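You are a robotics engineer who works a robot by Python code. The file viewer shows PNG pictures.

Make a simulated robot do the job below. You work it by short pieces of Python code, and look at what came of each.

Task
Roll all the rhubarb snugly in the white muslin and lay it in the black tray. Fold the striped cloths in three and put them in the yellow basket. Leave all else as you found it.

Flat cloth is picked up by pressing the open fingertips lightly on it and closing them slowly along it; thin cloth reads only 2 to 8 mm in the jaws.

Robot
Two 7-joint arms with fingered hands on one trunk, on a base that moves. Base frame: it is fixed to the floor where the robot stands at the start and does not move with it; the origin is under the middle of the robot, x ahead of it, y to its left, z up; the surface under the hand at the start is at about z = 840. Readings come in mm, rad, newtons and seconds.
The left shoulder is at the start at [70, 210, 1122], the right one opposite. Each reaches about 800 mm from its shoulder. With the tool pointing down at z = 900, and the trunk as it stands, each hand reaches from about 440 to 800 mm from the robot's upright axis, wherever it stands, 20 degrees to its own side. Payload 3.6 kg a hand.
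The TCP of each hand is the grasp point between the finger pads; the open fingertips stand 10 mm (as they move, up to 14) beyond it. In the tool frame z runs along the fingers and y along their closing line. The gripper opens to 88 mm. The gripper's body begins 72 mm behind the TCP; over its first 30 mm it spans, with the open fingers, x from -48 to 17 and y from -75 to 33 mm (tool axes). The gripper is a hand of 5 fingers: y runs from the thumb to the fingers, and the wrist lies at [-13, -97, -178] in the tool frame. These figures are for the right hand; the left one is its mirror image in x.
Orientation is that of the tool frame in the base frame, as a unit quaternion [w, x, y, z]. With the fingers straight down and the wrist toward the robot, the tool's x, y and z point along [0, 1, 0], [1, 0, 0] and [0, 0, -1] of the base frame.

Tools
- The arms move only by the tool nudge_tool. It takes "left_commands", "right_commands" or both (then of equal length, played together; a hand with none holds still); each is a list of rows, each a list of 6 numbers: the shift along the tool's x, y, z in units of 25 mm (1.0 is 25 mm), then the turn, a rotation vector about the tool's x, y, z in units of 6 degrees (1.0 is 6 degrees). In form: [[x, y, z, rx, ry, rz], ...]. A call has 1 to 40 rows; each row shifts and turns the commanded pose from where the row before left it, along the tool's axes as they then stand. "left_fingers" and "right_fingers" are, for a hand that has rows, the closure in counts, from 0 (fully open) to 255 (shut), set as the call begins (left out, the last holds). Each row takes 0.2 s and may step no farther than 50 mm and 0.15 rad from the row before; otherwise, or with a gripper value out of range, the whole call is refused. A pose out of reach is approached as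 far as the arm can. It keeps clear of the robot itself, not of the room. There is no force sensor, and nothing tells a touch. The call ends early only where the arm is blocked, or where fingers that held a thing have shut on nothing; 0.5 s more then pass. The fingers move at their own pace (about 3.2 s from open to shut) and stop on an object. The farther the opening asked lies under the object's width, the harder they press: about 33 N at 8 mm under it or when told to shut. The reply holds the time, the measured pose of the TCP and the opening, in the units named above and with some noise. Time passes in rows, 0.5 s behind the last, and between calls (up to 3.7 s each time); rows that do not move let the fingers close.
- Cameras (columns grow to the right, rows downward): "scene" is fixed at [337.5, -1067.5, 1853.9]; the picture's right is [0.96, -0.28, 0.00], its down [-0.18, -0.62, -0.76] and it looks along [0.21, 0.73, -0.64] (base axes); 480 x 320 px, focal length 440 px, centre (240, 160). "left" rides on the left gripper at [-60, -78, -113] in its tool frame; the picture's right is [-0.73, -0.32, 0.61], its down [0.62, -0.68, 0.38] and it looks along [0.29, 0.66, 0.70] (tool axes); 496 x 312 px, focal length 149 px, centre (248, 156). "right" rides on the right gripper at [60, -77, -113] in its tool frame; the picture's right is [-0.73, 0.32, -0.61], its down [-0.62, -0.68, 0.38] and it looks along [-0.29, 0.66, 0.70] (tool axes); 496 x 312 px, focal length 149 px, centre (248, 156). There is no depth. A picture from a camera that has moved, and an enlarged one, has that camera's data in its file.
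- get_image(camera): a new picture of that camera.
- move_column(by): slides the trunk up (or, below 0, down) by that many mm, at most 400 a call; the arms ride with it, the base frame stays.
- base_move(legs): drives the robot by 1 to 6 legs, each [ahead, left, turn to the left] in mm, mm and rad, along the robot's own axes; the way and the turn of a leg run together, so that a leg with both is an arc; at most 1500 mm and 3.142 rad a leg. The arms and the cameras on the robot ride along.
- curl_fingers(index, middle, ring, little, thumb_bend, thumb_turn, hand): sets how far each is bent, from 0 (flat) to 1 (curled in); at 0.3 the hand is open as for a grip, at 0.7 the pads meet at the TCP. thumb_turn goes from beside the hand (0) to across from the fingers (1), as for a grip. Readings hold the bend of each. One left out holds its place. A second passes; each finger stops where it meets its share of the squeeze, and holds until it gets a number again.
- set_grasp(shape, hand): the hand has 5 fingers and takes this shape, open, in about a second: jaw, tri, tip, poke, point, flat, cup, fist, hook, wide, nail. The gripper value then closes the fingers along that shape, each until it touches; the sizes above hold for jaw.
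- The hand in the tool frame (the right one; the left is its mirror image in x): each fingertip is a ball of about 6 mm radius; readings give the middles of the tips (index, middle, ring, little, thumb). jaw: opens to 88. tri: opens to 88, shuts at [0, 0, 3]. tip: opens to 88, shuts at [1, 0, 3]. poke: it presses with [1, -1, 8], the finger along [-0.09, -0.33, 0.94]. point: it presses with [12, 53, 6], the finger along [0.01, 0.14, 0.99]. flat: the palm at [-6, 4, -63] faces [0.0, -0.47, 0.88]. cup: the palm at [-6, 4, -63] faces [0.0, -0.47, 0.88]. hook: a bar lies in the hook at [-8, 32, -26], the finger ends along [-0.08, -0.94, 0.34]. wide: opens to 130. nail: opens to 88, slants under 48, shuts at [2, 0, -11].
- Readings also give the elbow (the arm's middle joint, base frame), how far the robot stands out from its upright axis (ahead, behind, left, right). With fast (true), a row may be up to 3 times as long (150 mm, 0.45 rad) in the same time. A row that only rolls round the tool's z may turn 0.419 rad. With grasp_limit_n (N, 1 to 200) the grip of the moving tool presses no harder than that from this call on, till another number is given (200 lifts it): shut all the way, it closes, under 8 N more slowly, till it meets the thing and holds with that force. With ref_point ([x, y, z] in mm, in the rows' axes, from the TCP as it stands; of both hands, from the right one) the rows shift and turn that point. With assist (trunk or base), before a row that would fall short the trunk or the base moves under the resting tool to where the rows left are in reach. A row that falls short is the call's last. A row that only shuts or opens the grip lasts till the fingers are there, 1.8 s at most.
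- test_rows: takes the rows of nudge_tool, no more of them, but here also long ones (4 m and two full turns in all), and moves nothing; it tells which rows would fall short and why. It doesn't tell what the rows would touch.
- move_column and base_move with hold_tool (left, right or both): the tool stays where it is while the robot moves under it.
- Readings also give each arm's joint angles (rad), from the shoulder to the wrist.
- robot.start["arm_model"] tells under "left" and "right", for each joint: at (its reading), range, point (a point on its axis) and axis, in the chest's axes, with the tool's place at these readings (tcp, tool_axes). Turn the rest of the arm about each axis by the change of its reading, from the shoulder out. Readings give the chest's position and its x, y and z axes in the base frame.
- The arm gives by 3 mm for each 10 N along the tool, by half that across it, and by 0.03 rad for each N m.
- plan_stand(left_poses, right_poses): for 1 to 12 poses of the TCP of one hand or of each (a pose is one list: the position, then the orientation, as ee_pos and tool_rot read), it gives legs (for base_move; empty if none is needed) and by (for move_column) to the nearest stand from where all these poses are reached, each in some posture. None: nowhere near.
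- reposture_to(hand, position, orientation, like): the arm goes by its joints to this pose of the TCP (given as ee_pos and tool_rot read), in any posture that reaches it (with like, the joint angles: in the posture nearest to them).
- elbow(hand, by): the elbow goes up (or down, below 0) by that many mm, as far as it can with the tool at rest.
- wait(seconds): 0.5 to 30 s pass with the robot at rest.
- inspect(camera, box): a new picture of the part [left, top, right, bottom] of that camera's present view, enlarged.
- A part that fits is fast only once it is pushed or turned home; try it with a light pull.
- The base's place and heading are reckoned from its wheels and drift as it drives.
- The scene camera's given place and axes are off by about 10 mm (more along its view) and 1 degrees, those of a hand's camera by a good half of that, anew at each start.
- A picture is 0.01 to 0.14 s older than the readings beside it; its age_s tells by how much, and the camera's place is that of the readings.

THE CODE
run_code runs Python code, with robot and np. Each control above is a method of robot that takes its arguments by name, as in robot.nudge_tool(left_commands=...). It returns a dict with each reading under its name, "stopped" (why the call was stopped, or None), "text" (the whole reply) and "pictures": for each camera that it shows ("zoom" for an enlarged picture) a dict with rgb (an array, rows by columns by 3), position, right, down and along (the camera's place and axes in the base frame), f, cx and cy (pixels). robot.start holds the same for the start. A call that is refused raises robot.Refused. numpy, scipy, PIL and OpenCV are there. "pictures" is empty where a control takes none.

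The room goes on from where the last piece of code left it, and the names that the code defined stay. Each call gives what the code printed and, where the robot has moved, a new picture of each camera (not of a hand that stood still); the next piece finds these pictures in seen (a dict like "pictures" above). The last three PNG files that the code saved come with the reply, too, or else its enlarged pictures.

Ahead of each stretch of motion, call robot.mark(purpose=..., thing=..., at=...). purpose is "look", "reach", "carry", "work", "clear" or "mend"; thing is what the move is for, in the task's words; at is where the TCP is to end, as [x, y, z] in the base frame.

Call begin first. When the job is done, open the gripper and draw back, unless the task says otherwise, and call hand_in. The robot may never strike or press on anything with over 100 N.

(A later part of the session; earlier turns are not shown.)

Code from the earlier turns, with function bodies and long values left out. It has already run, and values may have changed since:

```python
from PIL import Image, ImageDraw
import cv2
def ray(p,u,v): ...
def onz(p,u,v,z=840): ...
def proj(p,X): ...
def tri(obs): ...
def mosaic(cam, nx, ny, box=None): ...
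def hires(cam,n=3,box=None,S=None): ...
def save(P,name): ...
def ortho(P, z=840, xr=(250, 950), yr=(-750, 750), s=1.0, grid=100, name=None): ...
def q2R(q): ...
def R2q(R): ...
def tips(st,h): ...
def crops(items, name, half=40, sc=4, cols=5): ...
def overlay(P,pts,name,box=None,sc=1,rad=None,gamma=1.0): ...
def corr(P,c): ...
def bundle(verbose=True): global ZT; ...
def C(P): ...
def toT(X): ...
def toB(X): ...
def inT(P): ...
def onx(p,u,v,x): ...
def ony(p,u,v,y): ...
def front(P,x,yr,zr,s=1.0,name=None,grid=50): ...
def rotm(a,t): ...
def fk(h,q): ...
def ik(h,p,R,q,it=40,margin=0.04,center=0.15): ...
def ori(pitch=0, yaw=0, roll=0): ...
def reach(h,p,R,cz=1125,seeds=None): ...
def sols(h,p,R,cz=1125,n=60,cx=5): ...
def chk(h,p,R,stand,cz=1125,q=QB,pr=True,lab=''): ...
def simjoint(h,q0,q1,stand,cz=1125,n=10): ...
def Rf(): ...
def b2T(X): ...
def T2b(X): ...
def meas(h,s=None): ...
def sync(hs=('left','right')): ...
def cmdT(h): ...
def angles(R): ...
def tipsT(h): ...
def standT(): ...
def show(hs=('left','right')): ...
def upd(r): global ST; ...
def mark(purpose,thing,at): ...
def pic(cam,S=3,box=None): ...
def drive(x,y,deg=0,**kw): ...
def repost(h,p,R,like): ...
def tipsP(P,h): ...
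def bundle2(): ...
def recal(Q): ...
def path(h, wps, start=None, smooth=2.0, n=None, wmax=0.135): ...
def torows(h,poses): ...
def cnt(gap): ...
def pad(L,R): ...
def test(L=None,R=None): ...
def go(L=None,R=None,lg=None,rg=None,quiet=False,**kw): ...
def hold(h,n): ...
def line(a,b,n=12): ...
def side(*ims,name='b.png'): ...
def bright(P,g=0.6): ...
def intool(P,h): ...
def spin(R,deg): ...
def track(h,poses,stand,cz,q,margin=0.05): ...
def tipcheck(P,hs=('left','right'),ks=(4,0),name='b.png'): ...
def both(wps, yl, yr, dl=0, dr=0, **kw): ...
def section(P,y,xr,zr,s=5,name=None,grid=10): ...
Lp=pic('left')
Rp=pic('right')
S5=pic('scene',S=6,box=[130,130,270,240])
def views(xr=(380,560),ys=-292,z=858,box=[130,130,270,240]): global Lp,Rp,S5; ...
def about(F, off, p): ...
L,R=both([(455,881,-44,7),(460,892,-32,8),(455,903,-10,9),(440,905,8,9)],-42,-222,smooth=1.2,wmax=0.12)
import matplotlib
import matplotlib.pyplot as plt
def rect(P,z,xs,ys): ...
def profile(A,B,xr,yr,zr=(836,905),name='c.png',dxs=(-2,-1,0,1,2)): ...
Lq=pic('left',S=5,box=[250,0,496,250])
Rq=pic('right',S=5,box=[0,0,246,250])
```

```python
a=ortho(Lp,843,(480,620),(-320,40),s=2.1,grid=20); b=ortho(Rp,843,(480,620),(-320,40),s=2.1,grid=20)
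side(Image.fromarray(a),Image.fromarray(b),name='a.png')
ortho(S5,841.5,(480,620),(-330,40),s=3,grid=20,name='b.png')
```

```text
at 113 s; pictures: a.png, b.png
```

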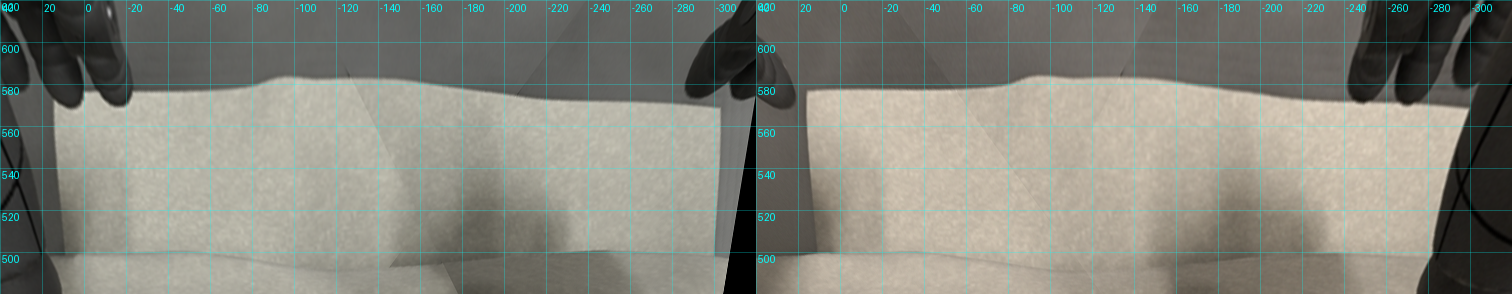

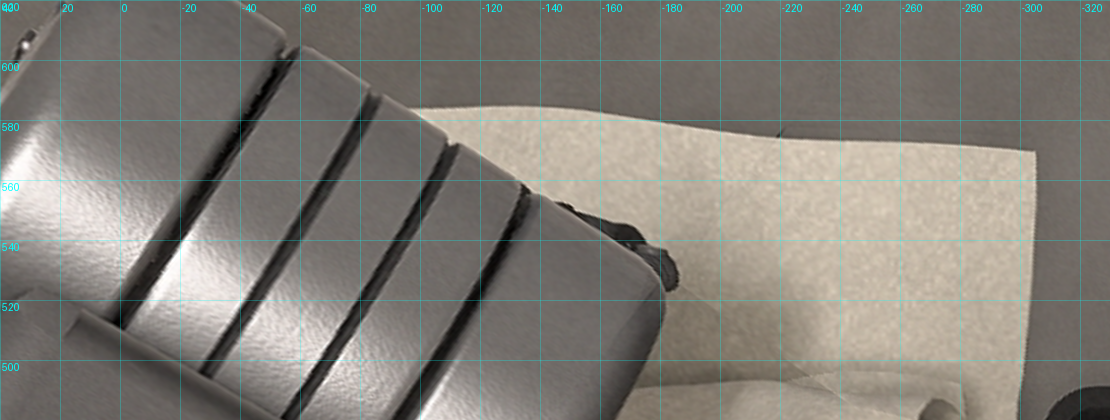

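```python
mark('reach','white muslin',[552,-238,848.3])
L=path('left',[([540,-42,897],ori(0.5,0),13),([557.5,-42,875],None,12),([557.5,-42,848.3],None,8)],smooth=1.5)
R=path('right',[([535,-238,897],ori(0.5,0),13),([552,-238,875],None,12),([552,-238,848.3],None,8)],smooth=1.5)
print(len(L),len(R))
go(L,R,lg=24,rg=24)
print(tipsT('left').round(1),tipsT('right').round(1))
mark('work','white muslin',[546,-238,848.3])
L=path('left',[([551.5,-42,848.3],None,1.7),('hold',2)],smooth=0.3); R=path('right',[([546,-238,848.3],None,1.7),('hold',2)],smooth=0.3)
go(L,R,lg=0,rg=0,grasp_limit_n=25)
print(tipsT('left').round(1),tipsT('right').round(1))
Lp=pic('left',S=4,box=[190,60,420,270]); Rp=pic('right',S=4,box=[76,60,306,270])
side(bright(Lp,0.8).resize((760,694)),bright(Rp,0.8).resize((760,694)),name='a.png')
S5=pic('scene',S=6,box=[130,130,270,240]); save(S5,'b.png')
```

```text
15 15
left T [557.5 -42.7 850.1] pyr [ 0.8 -0.   0.1] cmd-meas [-0.   0.7 -1.8] 0.005 gap 25.5 q [ 1.39  0.32 -2.15  1.24  0.72 -0.7   1.6 ] elb [ 299.  142. 1202.]
right T [ 552.6 -237.4  849.3] pyr [0.6 0.1 0.3] cmd-meas [-0.6 -0.6 -1. ] 0.006 gap 25.5 q [ 1.37  0.34 -2.12  1.27  0.69 -0.73  1.6 ] elb [ 298. -430. 1198.]
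t 117.0 stand [ -60.8 -141.3    0.2] chest z 1274.7 stopped None
[[575.8 -48.4 846.9]
 [575.4 -33.8 848. ]
 [576.5 -19.3 850. ]
 [577.8  -7.1 860.6]
 [540.3 -43.6 848.1]] [[ 570.9 -231.7  846.7]
 [ 570.7 -246.7  846.8]
 [ 571.7 -260.3  848.5]
 [ 572.3 -272.3  858.7]
 [ 534.3 -237.4  846.8]]
left T [551.5 -43.  851. ] pyr [ 0.7  0.1 -0.1] cmd-meas [ 0.   1.  -2.7] 0.004 gap 0.0 q [ 1.4   0.33 -2.15  1.27  0.7  -0.72  1.62] elb [ 298.  145. 1203.]
right T [ 546.  -237.   850.4] pyr [0.6 0.1 0.3] cmd-meas [-0.  -1.  -2.1] 0.006 gap 0.0 q [ 1.38  0.35 -2.12  1.3   0.67 -0.75  1.61] elb [ 298. -433. 1199.]
t 118.9 stand [ -60.8 -141.3    0.2] chest z 1274.6 stopped None
[[556.1 -48.1 846.7]
 [552.7 -34.3 848.7]
 [550.1 -20.  851.2]
 [551.3  -6.9 861.5]
 [544.2 -43.  846.6]] [[ 544.8 -230.9  848.1]
 [ 547.8 -244.7  846.4]
 [ 544.1 -260.4  850.6]
 [ 546.2 -272.3  861.5]
 [ 546.9 -235.3  850.5]]
at 119 s; pictures: scene, right, left, a.png, b.png
```

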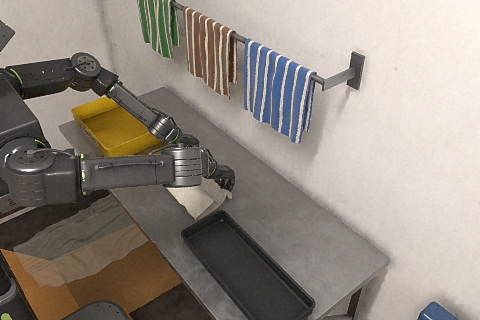

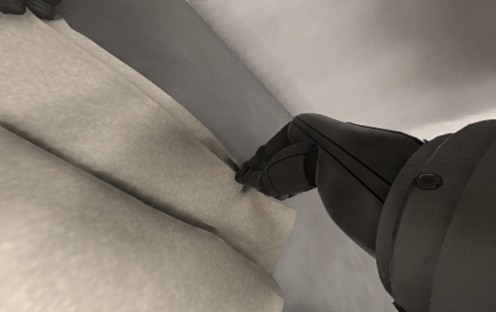

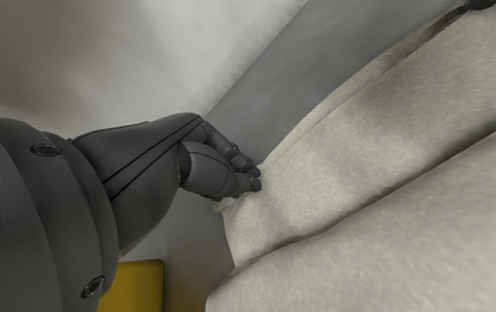

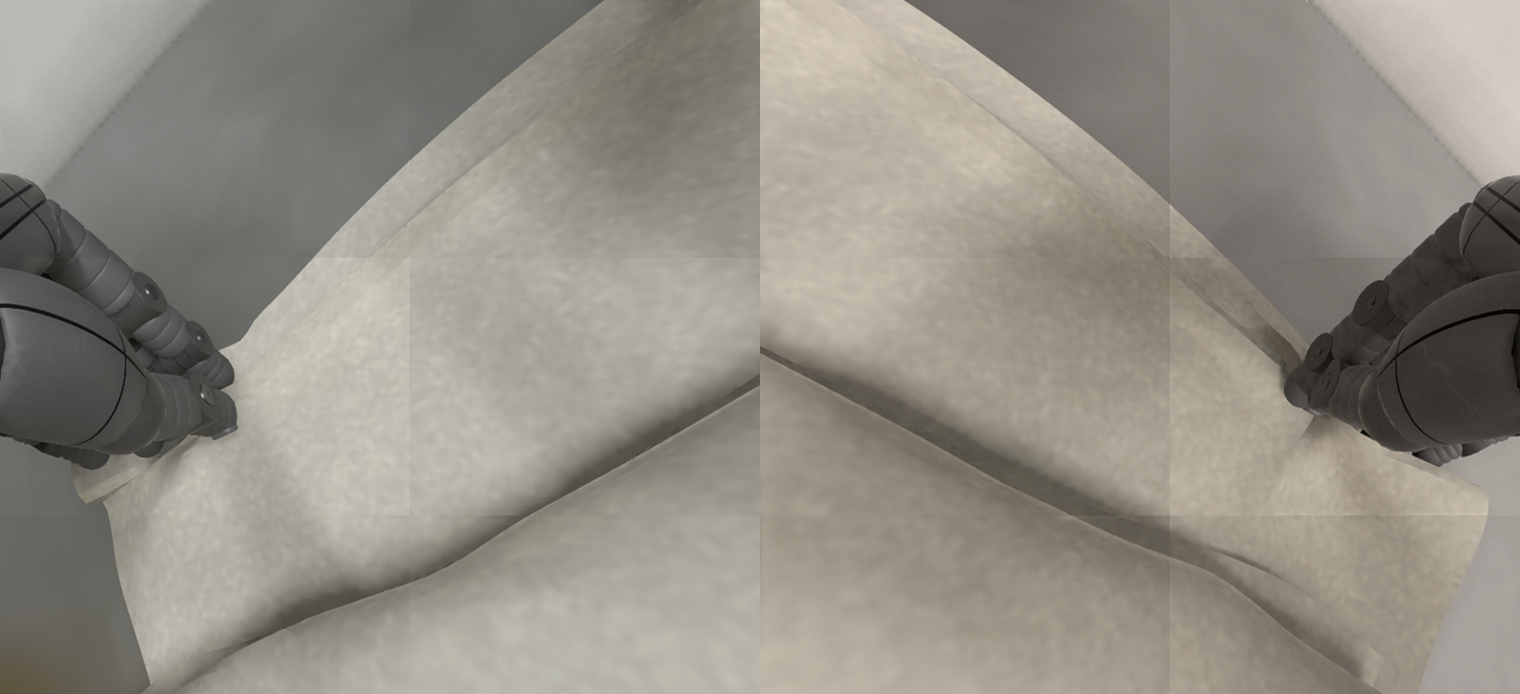

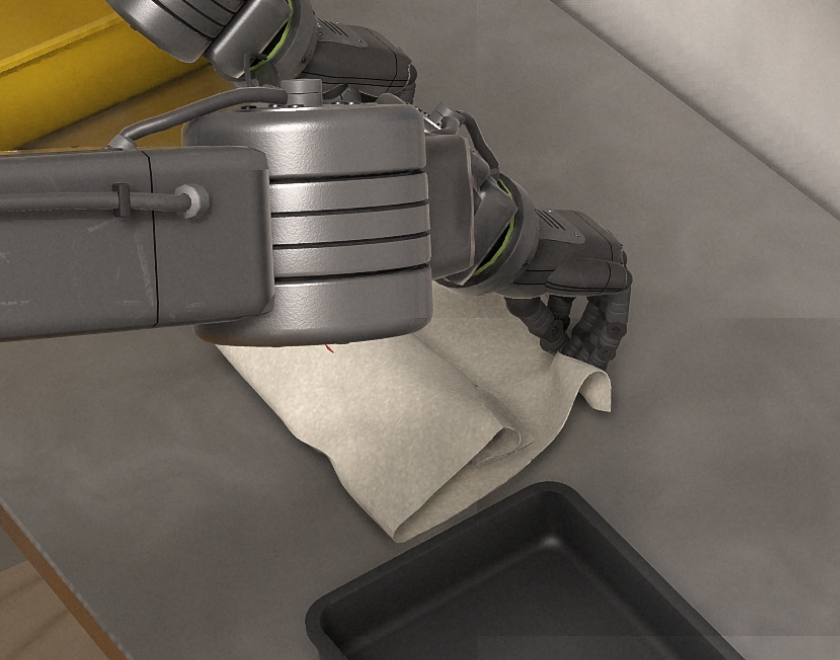

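```python
L,R=both([(542,872,0,12),(522,903,0,16),(490,925,0,14),(470,945,0,9)],-42,-238,dl=5)
mark('work','white muslin',[470,-238,945])
go(L,R)
print(tipsT('left').round(1),tipsT('right').round(1))
def stereo(xr,yr=(-175,-100),zr=(836,935)):
    global Lq,Rq,S5
    Lq=pic('left',S=5,box=[230,0,496,312]); Rq=pic('right',S=5,box=[0,0,266,312])
    profile(Lq,Rq,xr,yr,zr,dxs=(-1,0,1))
    S5=pic('scene',S=6,box=[130,140,250,240]); side(Image.fromarray(S5['rgb']),section(S5,-298,(xr[0],min(xr[1],xr[0]+180)),(820,960),s=4),name='b.png')
stereo((360,560))
```

```text
left T [475.  -42.7 944.8] pyr [-0.1 -0.  -0.1] cmd-meas [0.  0.7 0.2] 0.002 gap 0.0 q [ 1.64  0.53 -2.15  1.84  0.71 -1.    1.74] elb [ 286.  204. 1273.]
right T [ 470.5 -237.9  944.8] pyr [0.1 0.1 0.3] cmd-meas [-0.5 -0.1  0.2] 0.006 gap 0.0 q [ 1.61  0.55 -2.11  1.87  0.68 -1.03  1.73] elb [ 284. -491. 1266.]
t 122.2 stand [ -60.8 -141.3    0.2] chest z 1273.9 stopped None
[[479.5 -47.8 940.4]
 [475.7 -34.7 941.3]
 [473.6 -19.7 945. ]
 [475.   -6.6 955.3]
 [467.6 -42.6 940.5]] [[ 470.6 -229.9  942. ]
 [ 470.7 -247.8  941.4]
 [ 471.6 -260.9  945.5]
 [ 474.  -272.7  954.4]
 [ 475.5 -238.8  947.8]]
max corr 0.95055485
at 122 s; pictures: scene, right, left, c.png, b.png
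```

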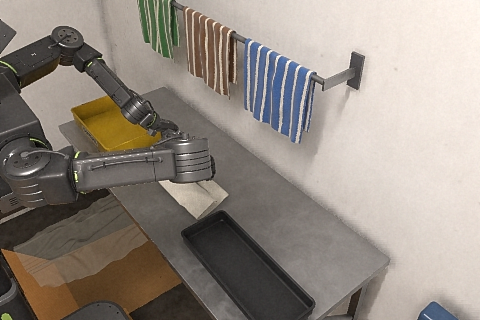

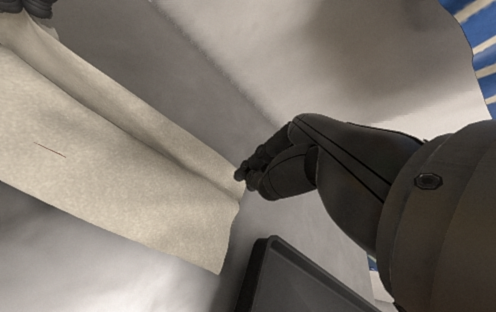

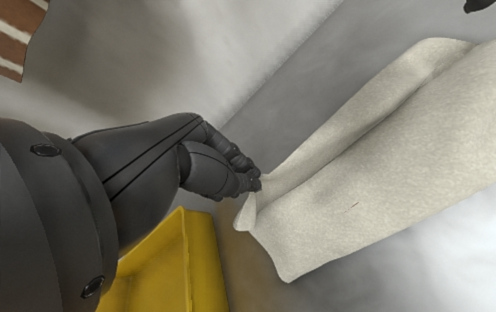

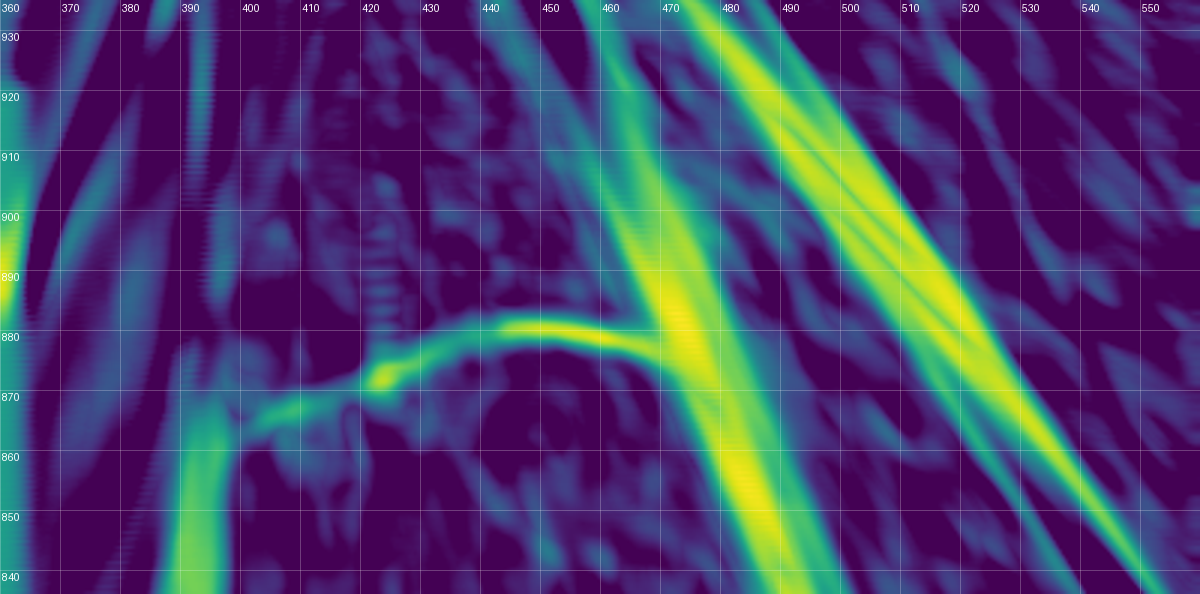

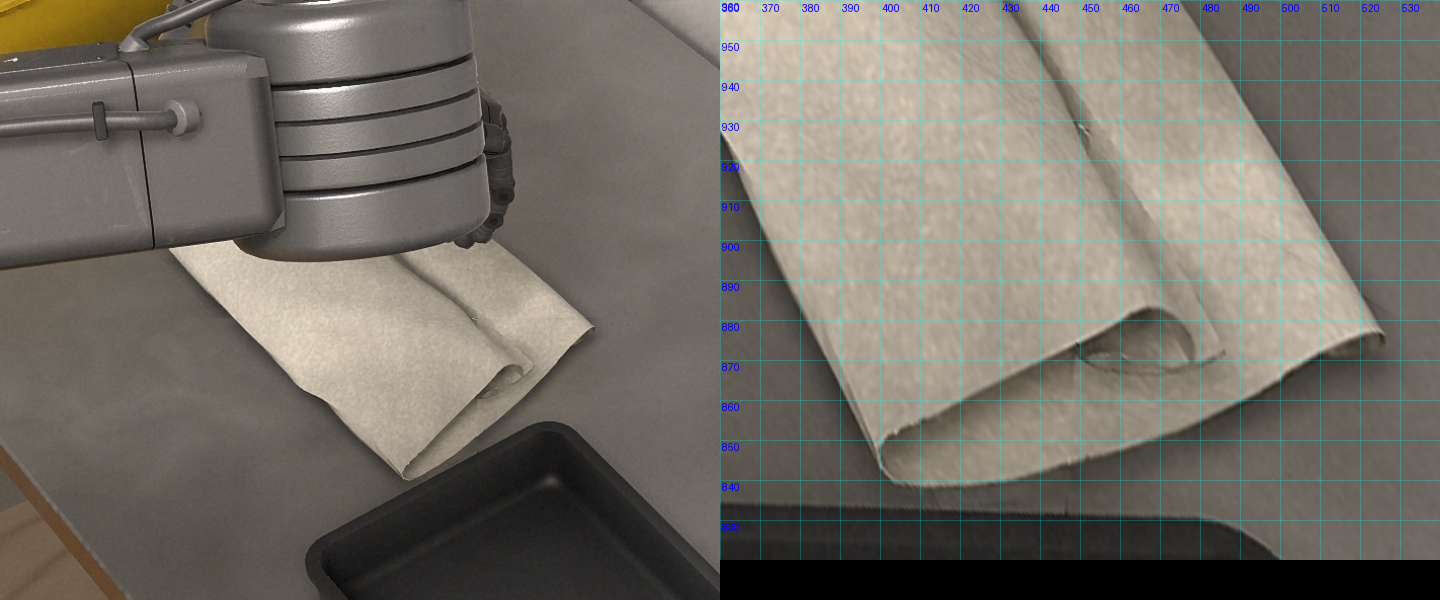

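```python
mark('mend','white muslin',[548,-238,875])
L=path('left',[([505,-42,918],None,16),([538,-42,890],None,16),([553,-42,865],None,12),([556,-42,854],None,8)])
R=path('right',[([520,-238,915],None,14),([545,-238,880],ori(0.5,0),10)],n=len(L))
go(L,R,rg=32)
Rp=pic('right'); Lp=pic('left')
a=ortho(Lp,843,(440,620),(-320,40),s=2.1,grid=20); b=ortho(Rp,843,(440,620),(-320,40),s=2.1,grid=20)
side(Image.fromarray(a),Image.fromarray(b),name='a.png')
S5=pic('scene',S=6,box=[150,150,270,240]); side(Image.fromarray(S5['rgb']),section(S5,-300,(420,600),(820,930),s=4),name='b.png')
print(tipsT('right').round(1))
```

```text
left T [556.2 -42.8 853.7] pyr [-0.2 -0.  -0.1] cmd-meas [-0.2  0.8  0.3] 0.004 gap 0.0 q [ 1.4   0.32 -2.15  1.25  0.75 -0.71  1.58] elb [ 300.  144. 1206.]
right T [ 545.2 -237.3  879.9] pyr [0.5 0.1 0.3] cmd-meas [-0.2 -0.7  0.1] 0.006 gap 32.0 q [ 1.44  0.39 -2.11  1.4   0.71 -0.79  1.6 ] elb [ 298. -445. 1220.]
t 125.1 stand [ -60.8 -141.3    0.2] chest z 1274.4 stopped None
[[ 567.5 -232.4  877.8]
 [ 567.  -245.9  876.3]
 [ 567.  -259.8  879.1]
 [ 569.4 -273.3  889.4]
 [ 522.7 -237.3  876.5]]
at 125 s; pictures: scene, right, left, a.png, b.png
```

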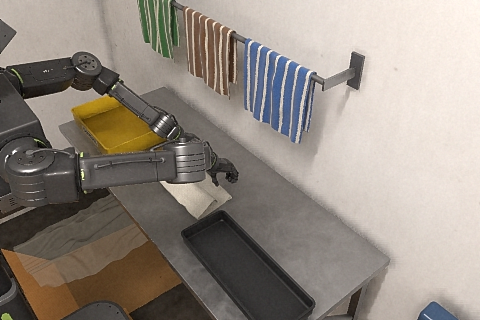

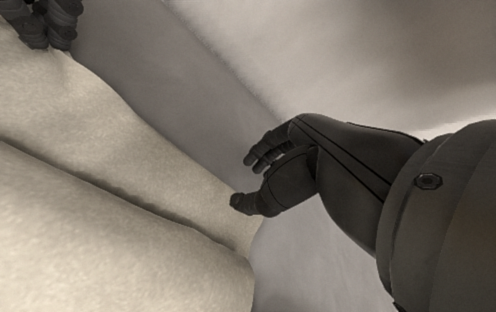

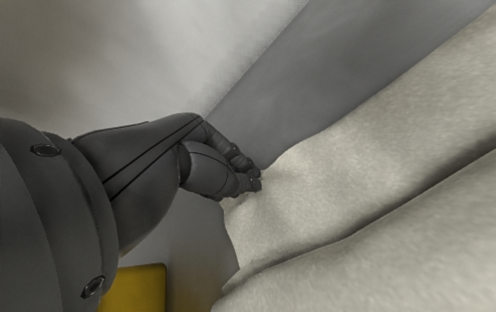

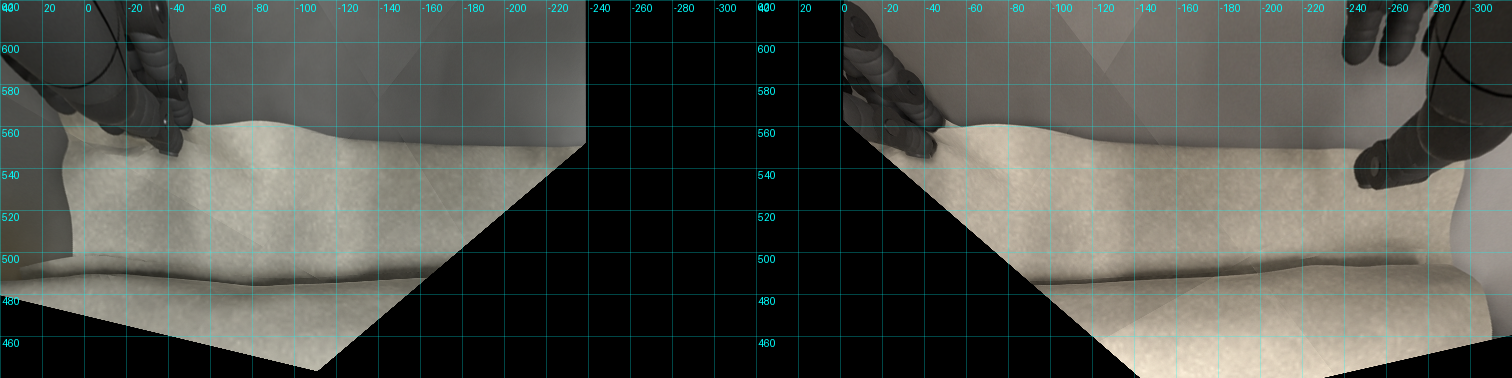

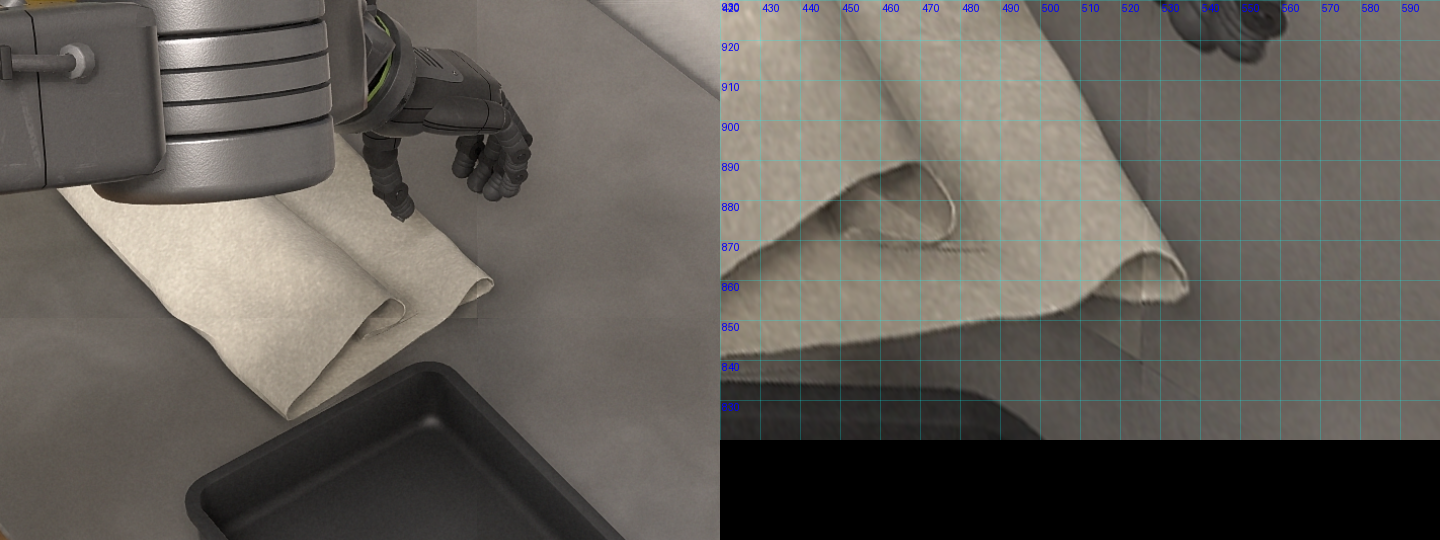

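```python
mark('mend','white muslin',[532,-234,848.5])
go(R=path('right',[([538,-234,868],None,9),([537,-234,848.7],None,8)],smooth=1))
print(tipsT('right').round(1))
go(R=path('right',[([532,-234,848.7],None,1.0),('hold',2)],smooth=0.3),rg=0,grasp_limit_n=14)
print(tipsT('right').round(1))
Rp=pic('right',S=5,box=[150,100,330,260]); S5=pic('scene',S=6,box=[180,160,260,214])
side(bright(Rp,0.8),Image.fromarray(S5['rgb']),name='a.png')
```

```text
right T [ 537.6 -233.3  849.5] pyr [0.5 0.1 0.3] cmd-meas [-0.6 -0.7 -0.8] 0.006 gap 32.0 q [ 1.39  0.36 -2.13  1.35  0.65 -0.77  1.66] elb [ 298. -436. 1201.]
t 126.9 stand [ -60.8 -141.3    0.2] chest z 1273.2 stopped None
[[ 559.8 -228.4  847.4]
 [ 559.3 -241.9  845.9]
 [ 559.3 -255.8  848.7]
 [ 561.7 -269.2  859. ]
 [ 515.3 -232.8  846.6]]
right T [ 533.4 -232.8  850.5] pyr [0.6 0.1 0.3] cmd-meas [-1.4 -1.2 -1.8] 0.006 gap 0.0 q [ 1.39  0.37 -2.13  1.38  0.64 -0.78  1.67] elb [ 297. -438. 1202.]
t 130.3 stand [ -60.8 -141.3    0.2] chest z 1273.2 stopped None
[[ 535.  -228.4  847.9]
 [ 533.  -242.6  846.8]
 [ 532.4 -256.2  849.7]
 [ 533.1 -268.8  861.2]
 [ 524.7 -233.7  847.8]]
at 130 s; pictures: scene, right, a.png
```

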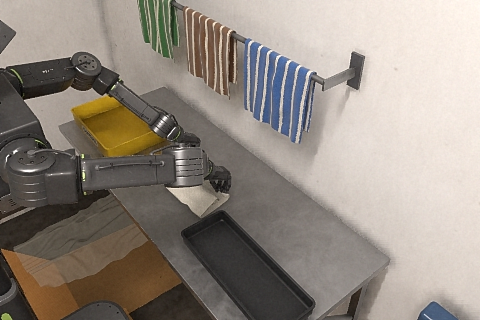

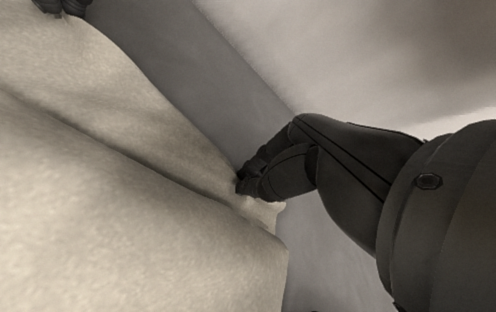

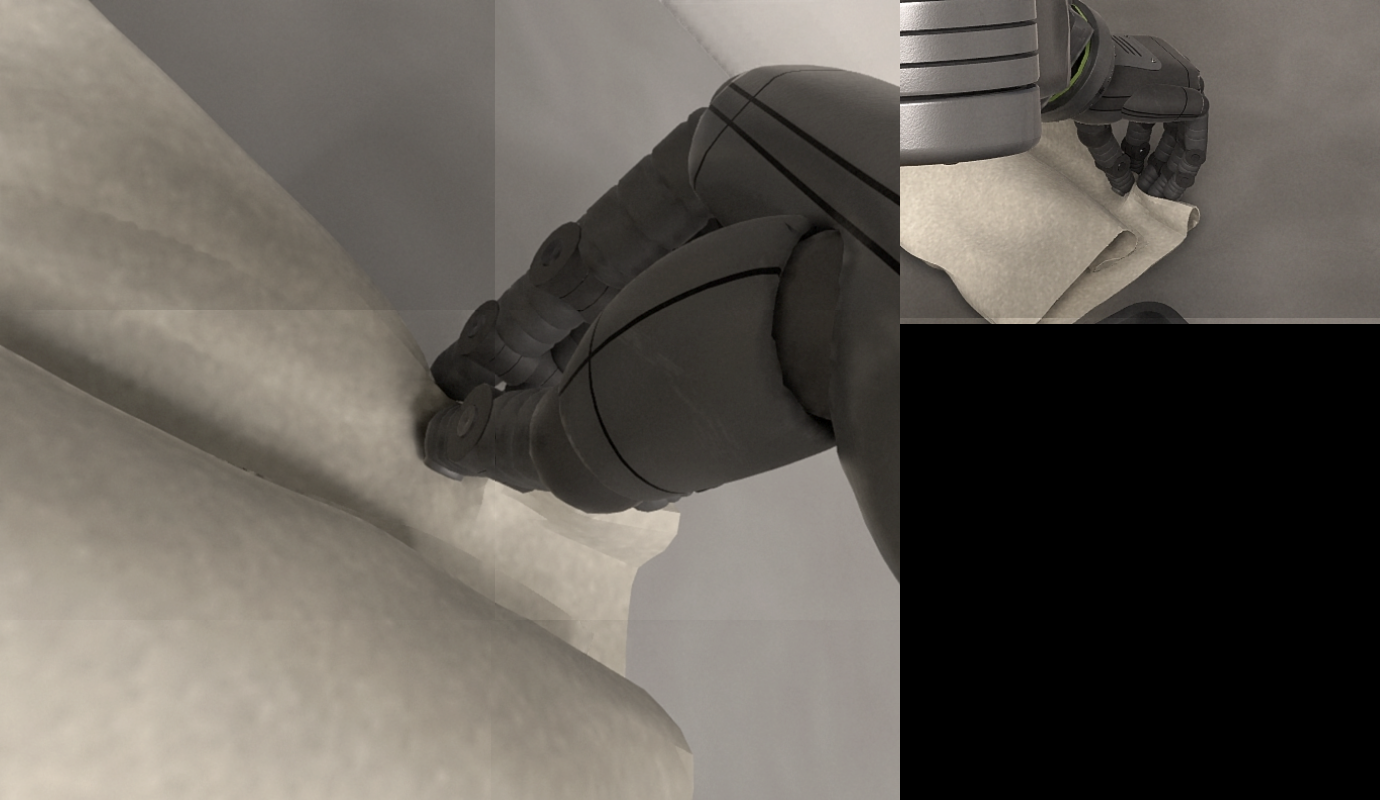

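```python
L=path('left',[([546,-42,884],None,14),([512,-42,914],None,14),([482,-42,936],None,10)])
R=path('right',[([527,-236,872],None,11),([503,-238,896],None,10),([482,-238,915],None,8)],n=len(L))
print(len(L),len(R))
mark('work','white muslin',[482,-238,915])
go(L,R)
print(tipsT('left').round(1),tipsT('right').round(1))
stereo((360,560))
a=ortho(Lq,856,(360,560),(-320,40),s=2.1,grid=20); b=ortho(Rq,856,(360,560),(-320,40),s=2.1,grid=20)
side(Image.fromarray(a),Image.fromarray(b),name='a.png')
```

```text
12 12
left T [482.5 -42.9 935.9] pyr [-0.1 -0.  -0.1] cmd-meas [-0.5  0.9  0.1] 0.002 gap 0.0 q [ 1.61  0.52 -2.15  1.8   0.7  -0.98  1.73] elb [ 287.  200. 1267.]
right T [ 482.7 -237.4  914.4] pyr [0.6 0.1 0.3] cmd-meas [-0.7 -0.6  0.6] 0.006 gap 0.0 q [ 1.54  0.52 -2.13  1.76  0.62 -0.98  1.75] elb [ 288. -480. 1246.]
t 133.1 stand [ -60.8 -141.3    0.2] chest z 1273.8 stopped None
[[487.  -48.  931.5]
 [483.2 -34.9 932.4]
 [481.1 -19.9 936.1]
 [482.6  -6.8 946.4]
 [475.1 -42.8 931.6]] [[ 484.3 -233.   911.8]
 [ 482.4 -247.2  910.7]
 [ 481.7 -260.8  913.6]
 [ 482.4 -273.5  925.1]
 [ 474.  -238.3  911.7]]
max corr 0.9335358
at 133 s; pictures: scene, right, left, c.png, b.png, a.png
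```

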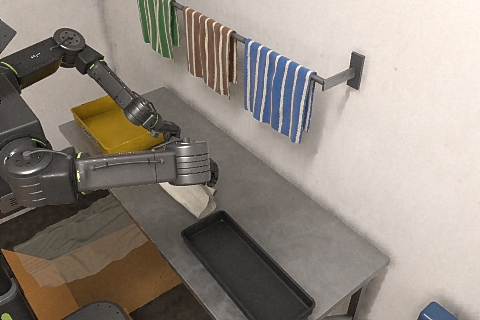

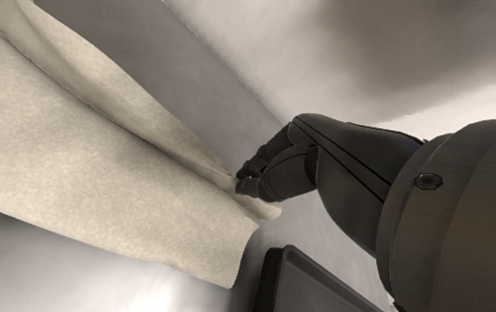

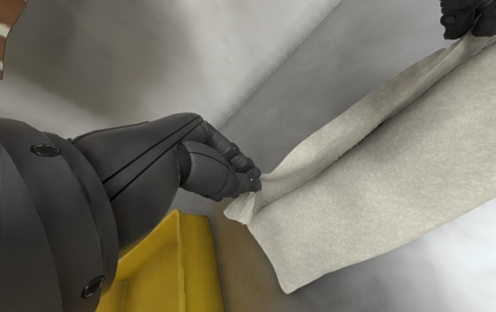

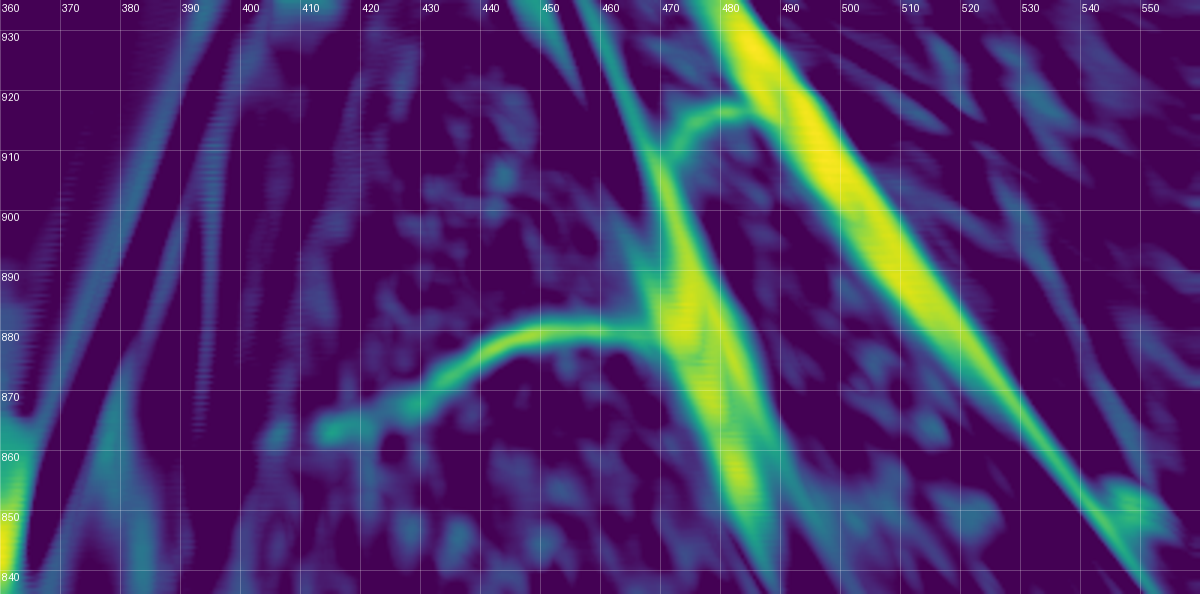

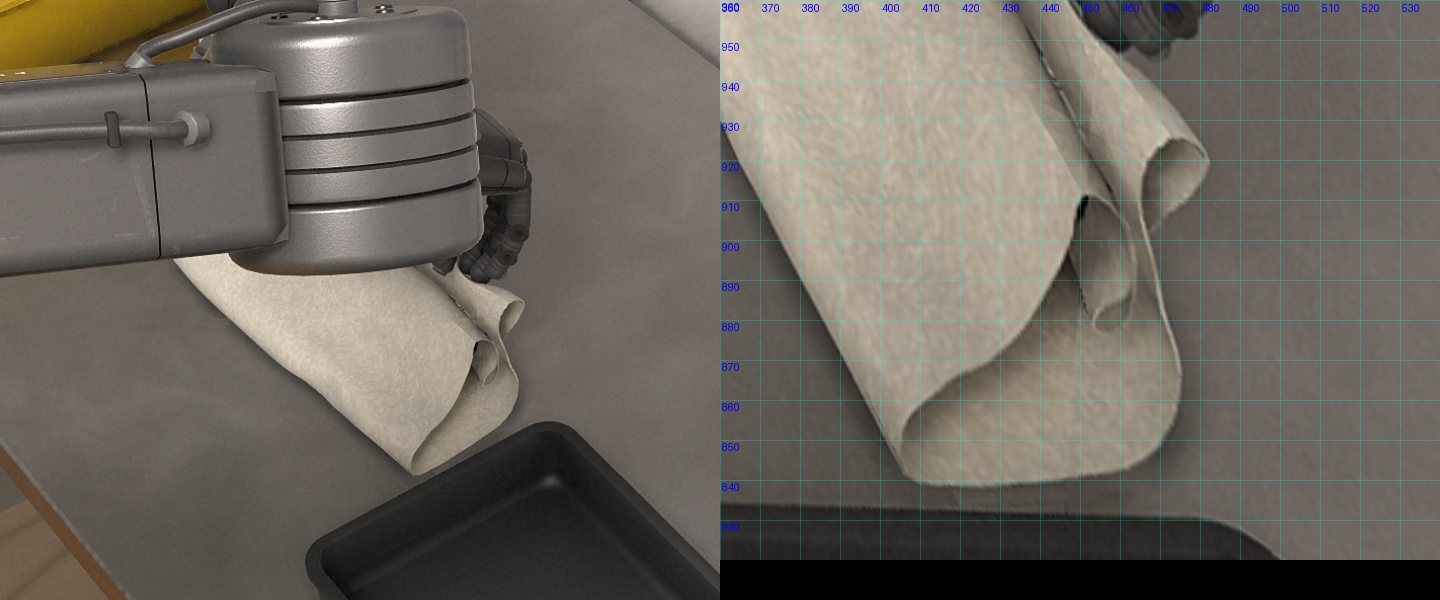

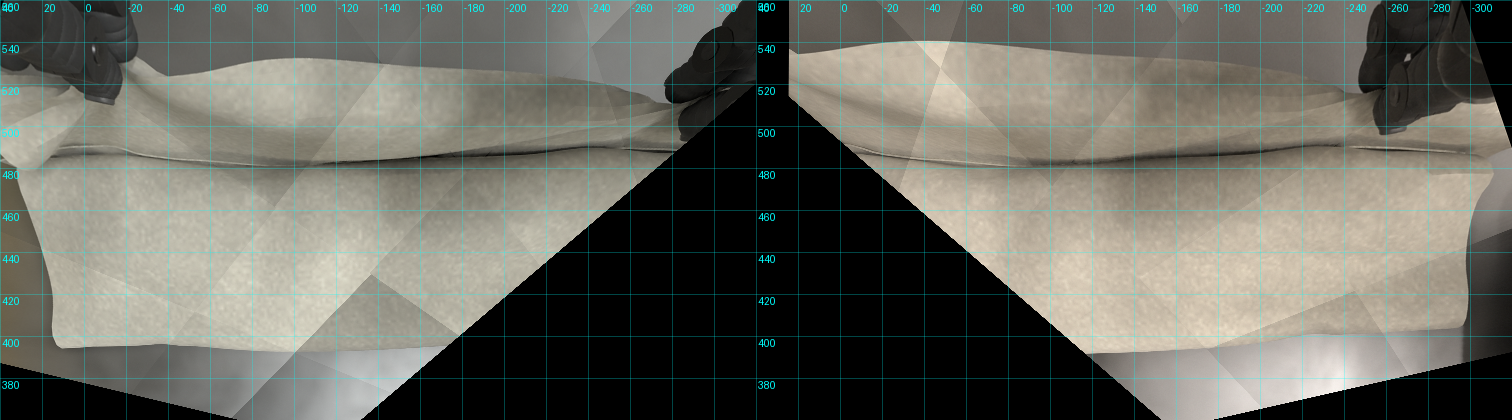

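```python
L=path('left',[([455,-42,954],None,9),([408,-42,960],None,10)])
R=path('right',[([458,-238,935],None,9),([418,-238,943],None,9)],n=len(L))
mark('work','white muslin',[418,-238,943])
go(L,R)
print(tipsT('left').round(1),tipsT('right').round(1))
stereo((330,530),zr=(836,965))
a=ortho(Lq,856,(330,530),(-320,40),s=2.1,grid=20); b=ortho(Rq,856,(330,530),(-320,40),s=2.1,grid=20)
side(Image.fromarray(a),Image.fromarray(b),name='a.png')
```

```text
left T [408.1 -42.7 959.9] pyr [-0.1 -0.  -0.1] cmd-meas [-0.1  0.7  0.1] 0.002 gap 0.0 q [ 1.65  0.6  -2.15  2.12  0.62 -1.18  1.87] elb [ 274.  224. 1278.]
right T [ 419.1 -237.6  942.3] pyr [0.6 0.1 0.3] cmd-meas [-1.1 -0.4  0.7] 0.006 gap 0.0 q [ 1.57  0.61 -2.11  2.06  0.56 -1.17  1.84] elb [ 275. -505. 1257.]
t 136.0 stand [ -60.8 -141.3    0.2] chest z 1275.5 stopped None
[[412.6 -47.8 955.5]
 [408.8 -34.7 956.4]
 [406.7 -19.7 960.1]
 [408.1  -6.6 970.4]
 [400.7 -42.6 955.6]] [[ 420.7 -233.2  939.7]
 [ 418.7 -247.4  938.6]
 [ 418.1 -261.   941.5]
 [ 418.8 -273.6  953. ]
 [ 410.4 -238.5  939.6]]
max corr 0.95565593
at 137 s; pictures: scene, right, left, c.png, b.png, a.png
```

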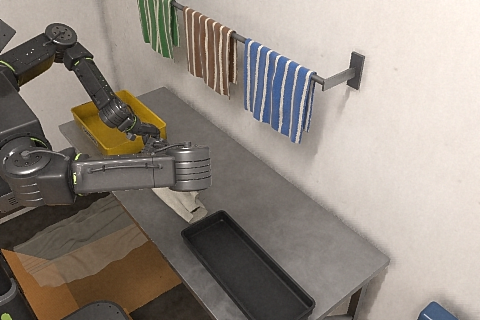

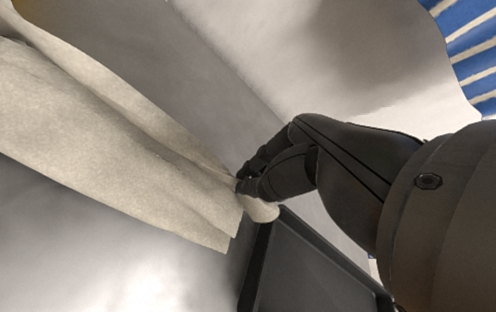

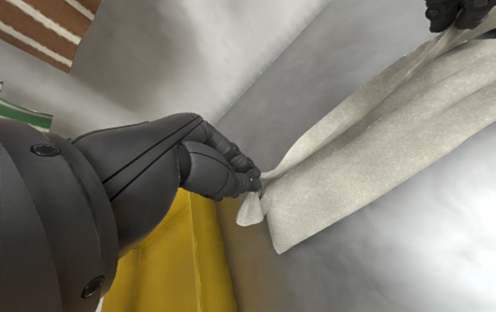

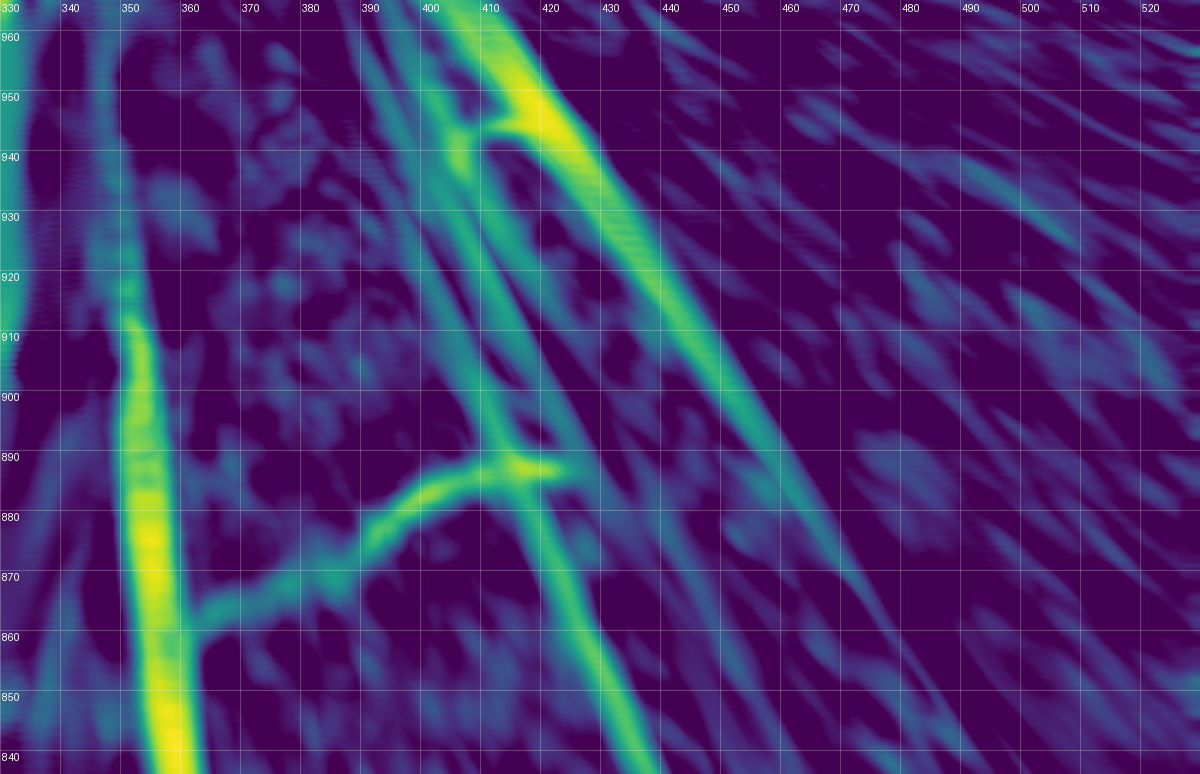

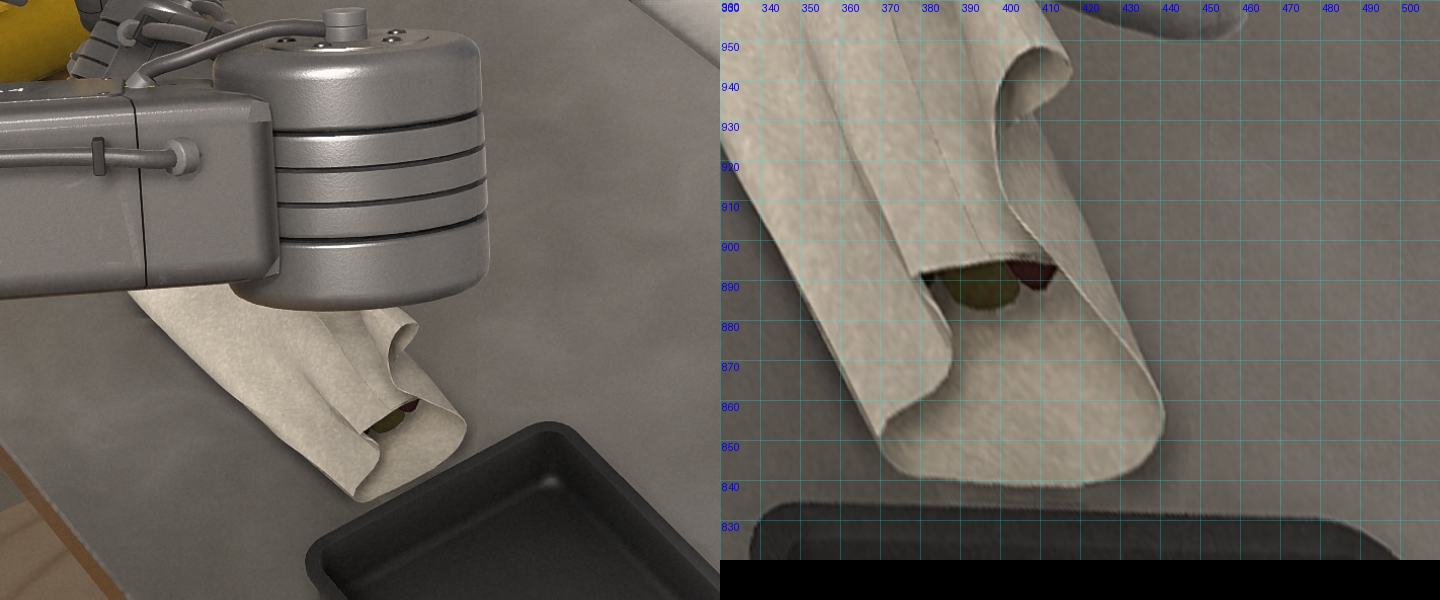

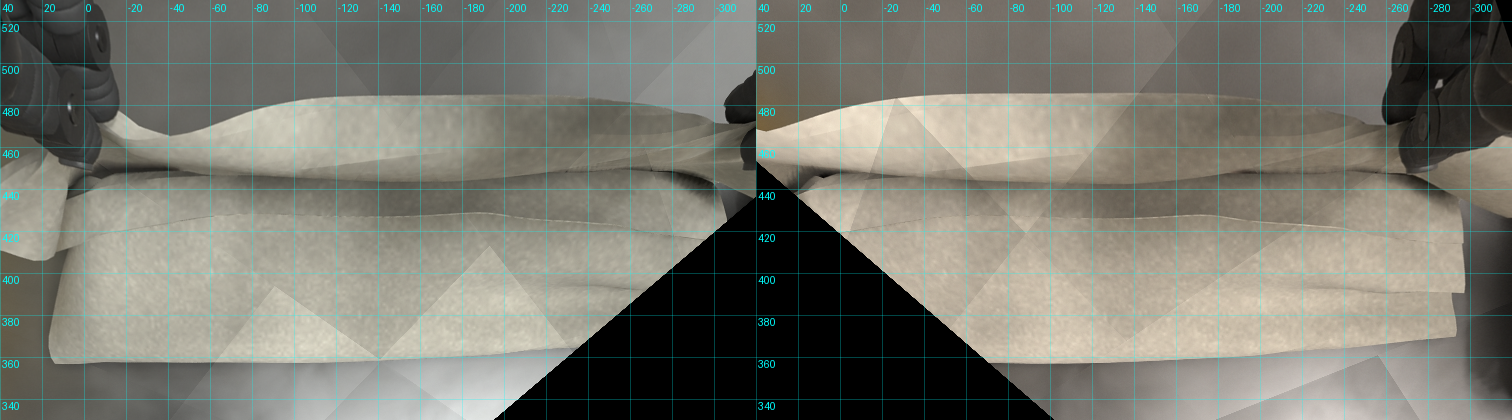

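```python
L=path('left',[([410,-42,988],None,7)])
R=path('right',[([416,-238,974],None,7)],n=len(L))
mark('work','white muslin',[416,-238,974])
go(L,R)
stereo((320,500),zr=(836,965))
a=ortho(Lq,856,(320,500),(-320,40),s=2.1,grid=20); b=ortho(Rq,856,(320,500),(-320,40),s=2.1,grid=20)
side(Image.fromarray(a),Image.fromarray(b),name='a.png')
```

```text
left T [410.2 -42.7 987.5] pyr [-0.1 -0.  -0.1] cmd-meas [-0.2  0.7  0.5] 0.002 gap 0.0 q [ 1.73  0.62 -2.13  2.15  0.7  -1.18  1.83] elb [ 271.  228. 1297.]
right T [ 416.9 -238.   973. ] pyr [0.6 0.1 0.3] cmd-meas [-0.9  0.   1. ] 0.006 gap 0.0 q [ 1.65  0.63 -2.1   2.12  0.64 -1.19  1.82] elb [ 273. -511. 1278.]
t 138.4 stand [ -60.8 -141.3    0.2] chest z 1275.3 stopped None
max corr 0.98052436
at 138 s; pictures: scene, right, left, c.png, b.png, a.png
```

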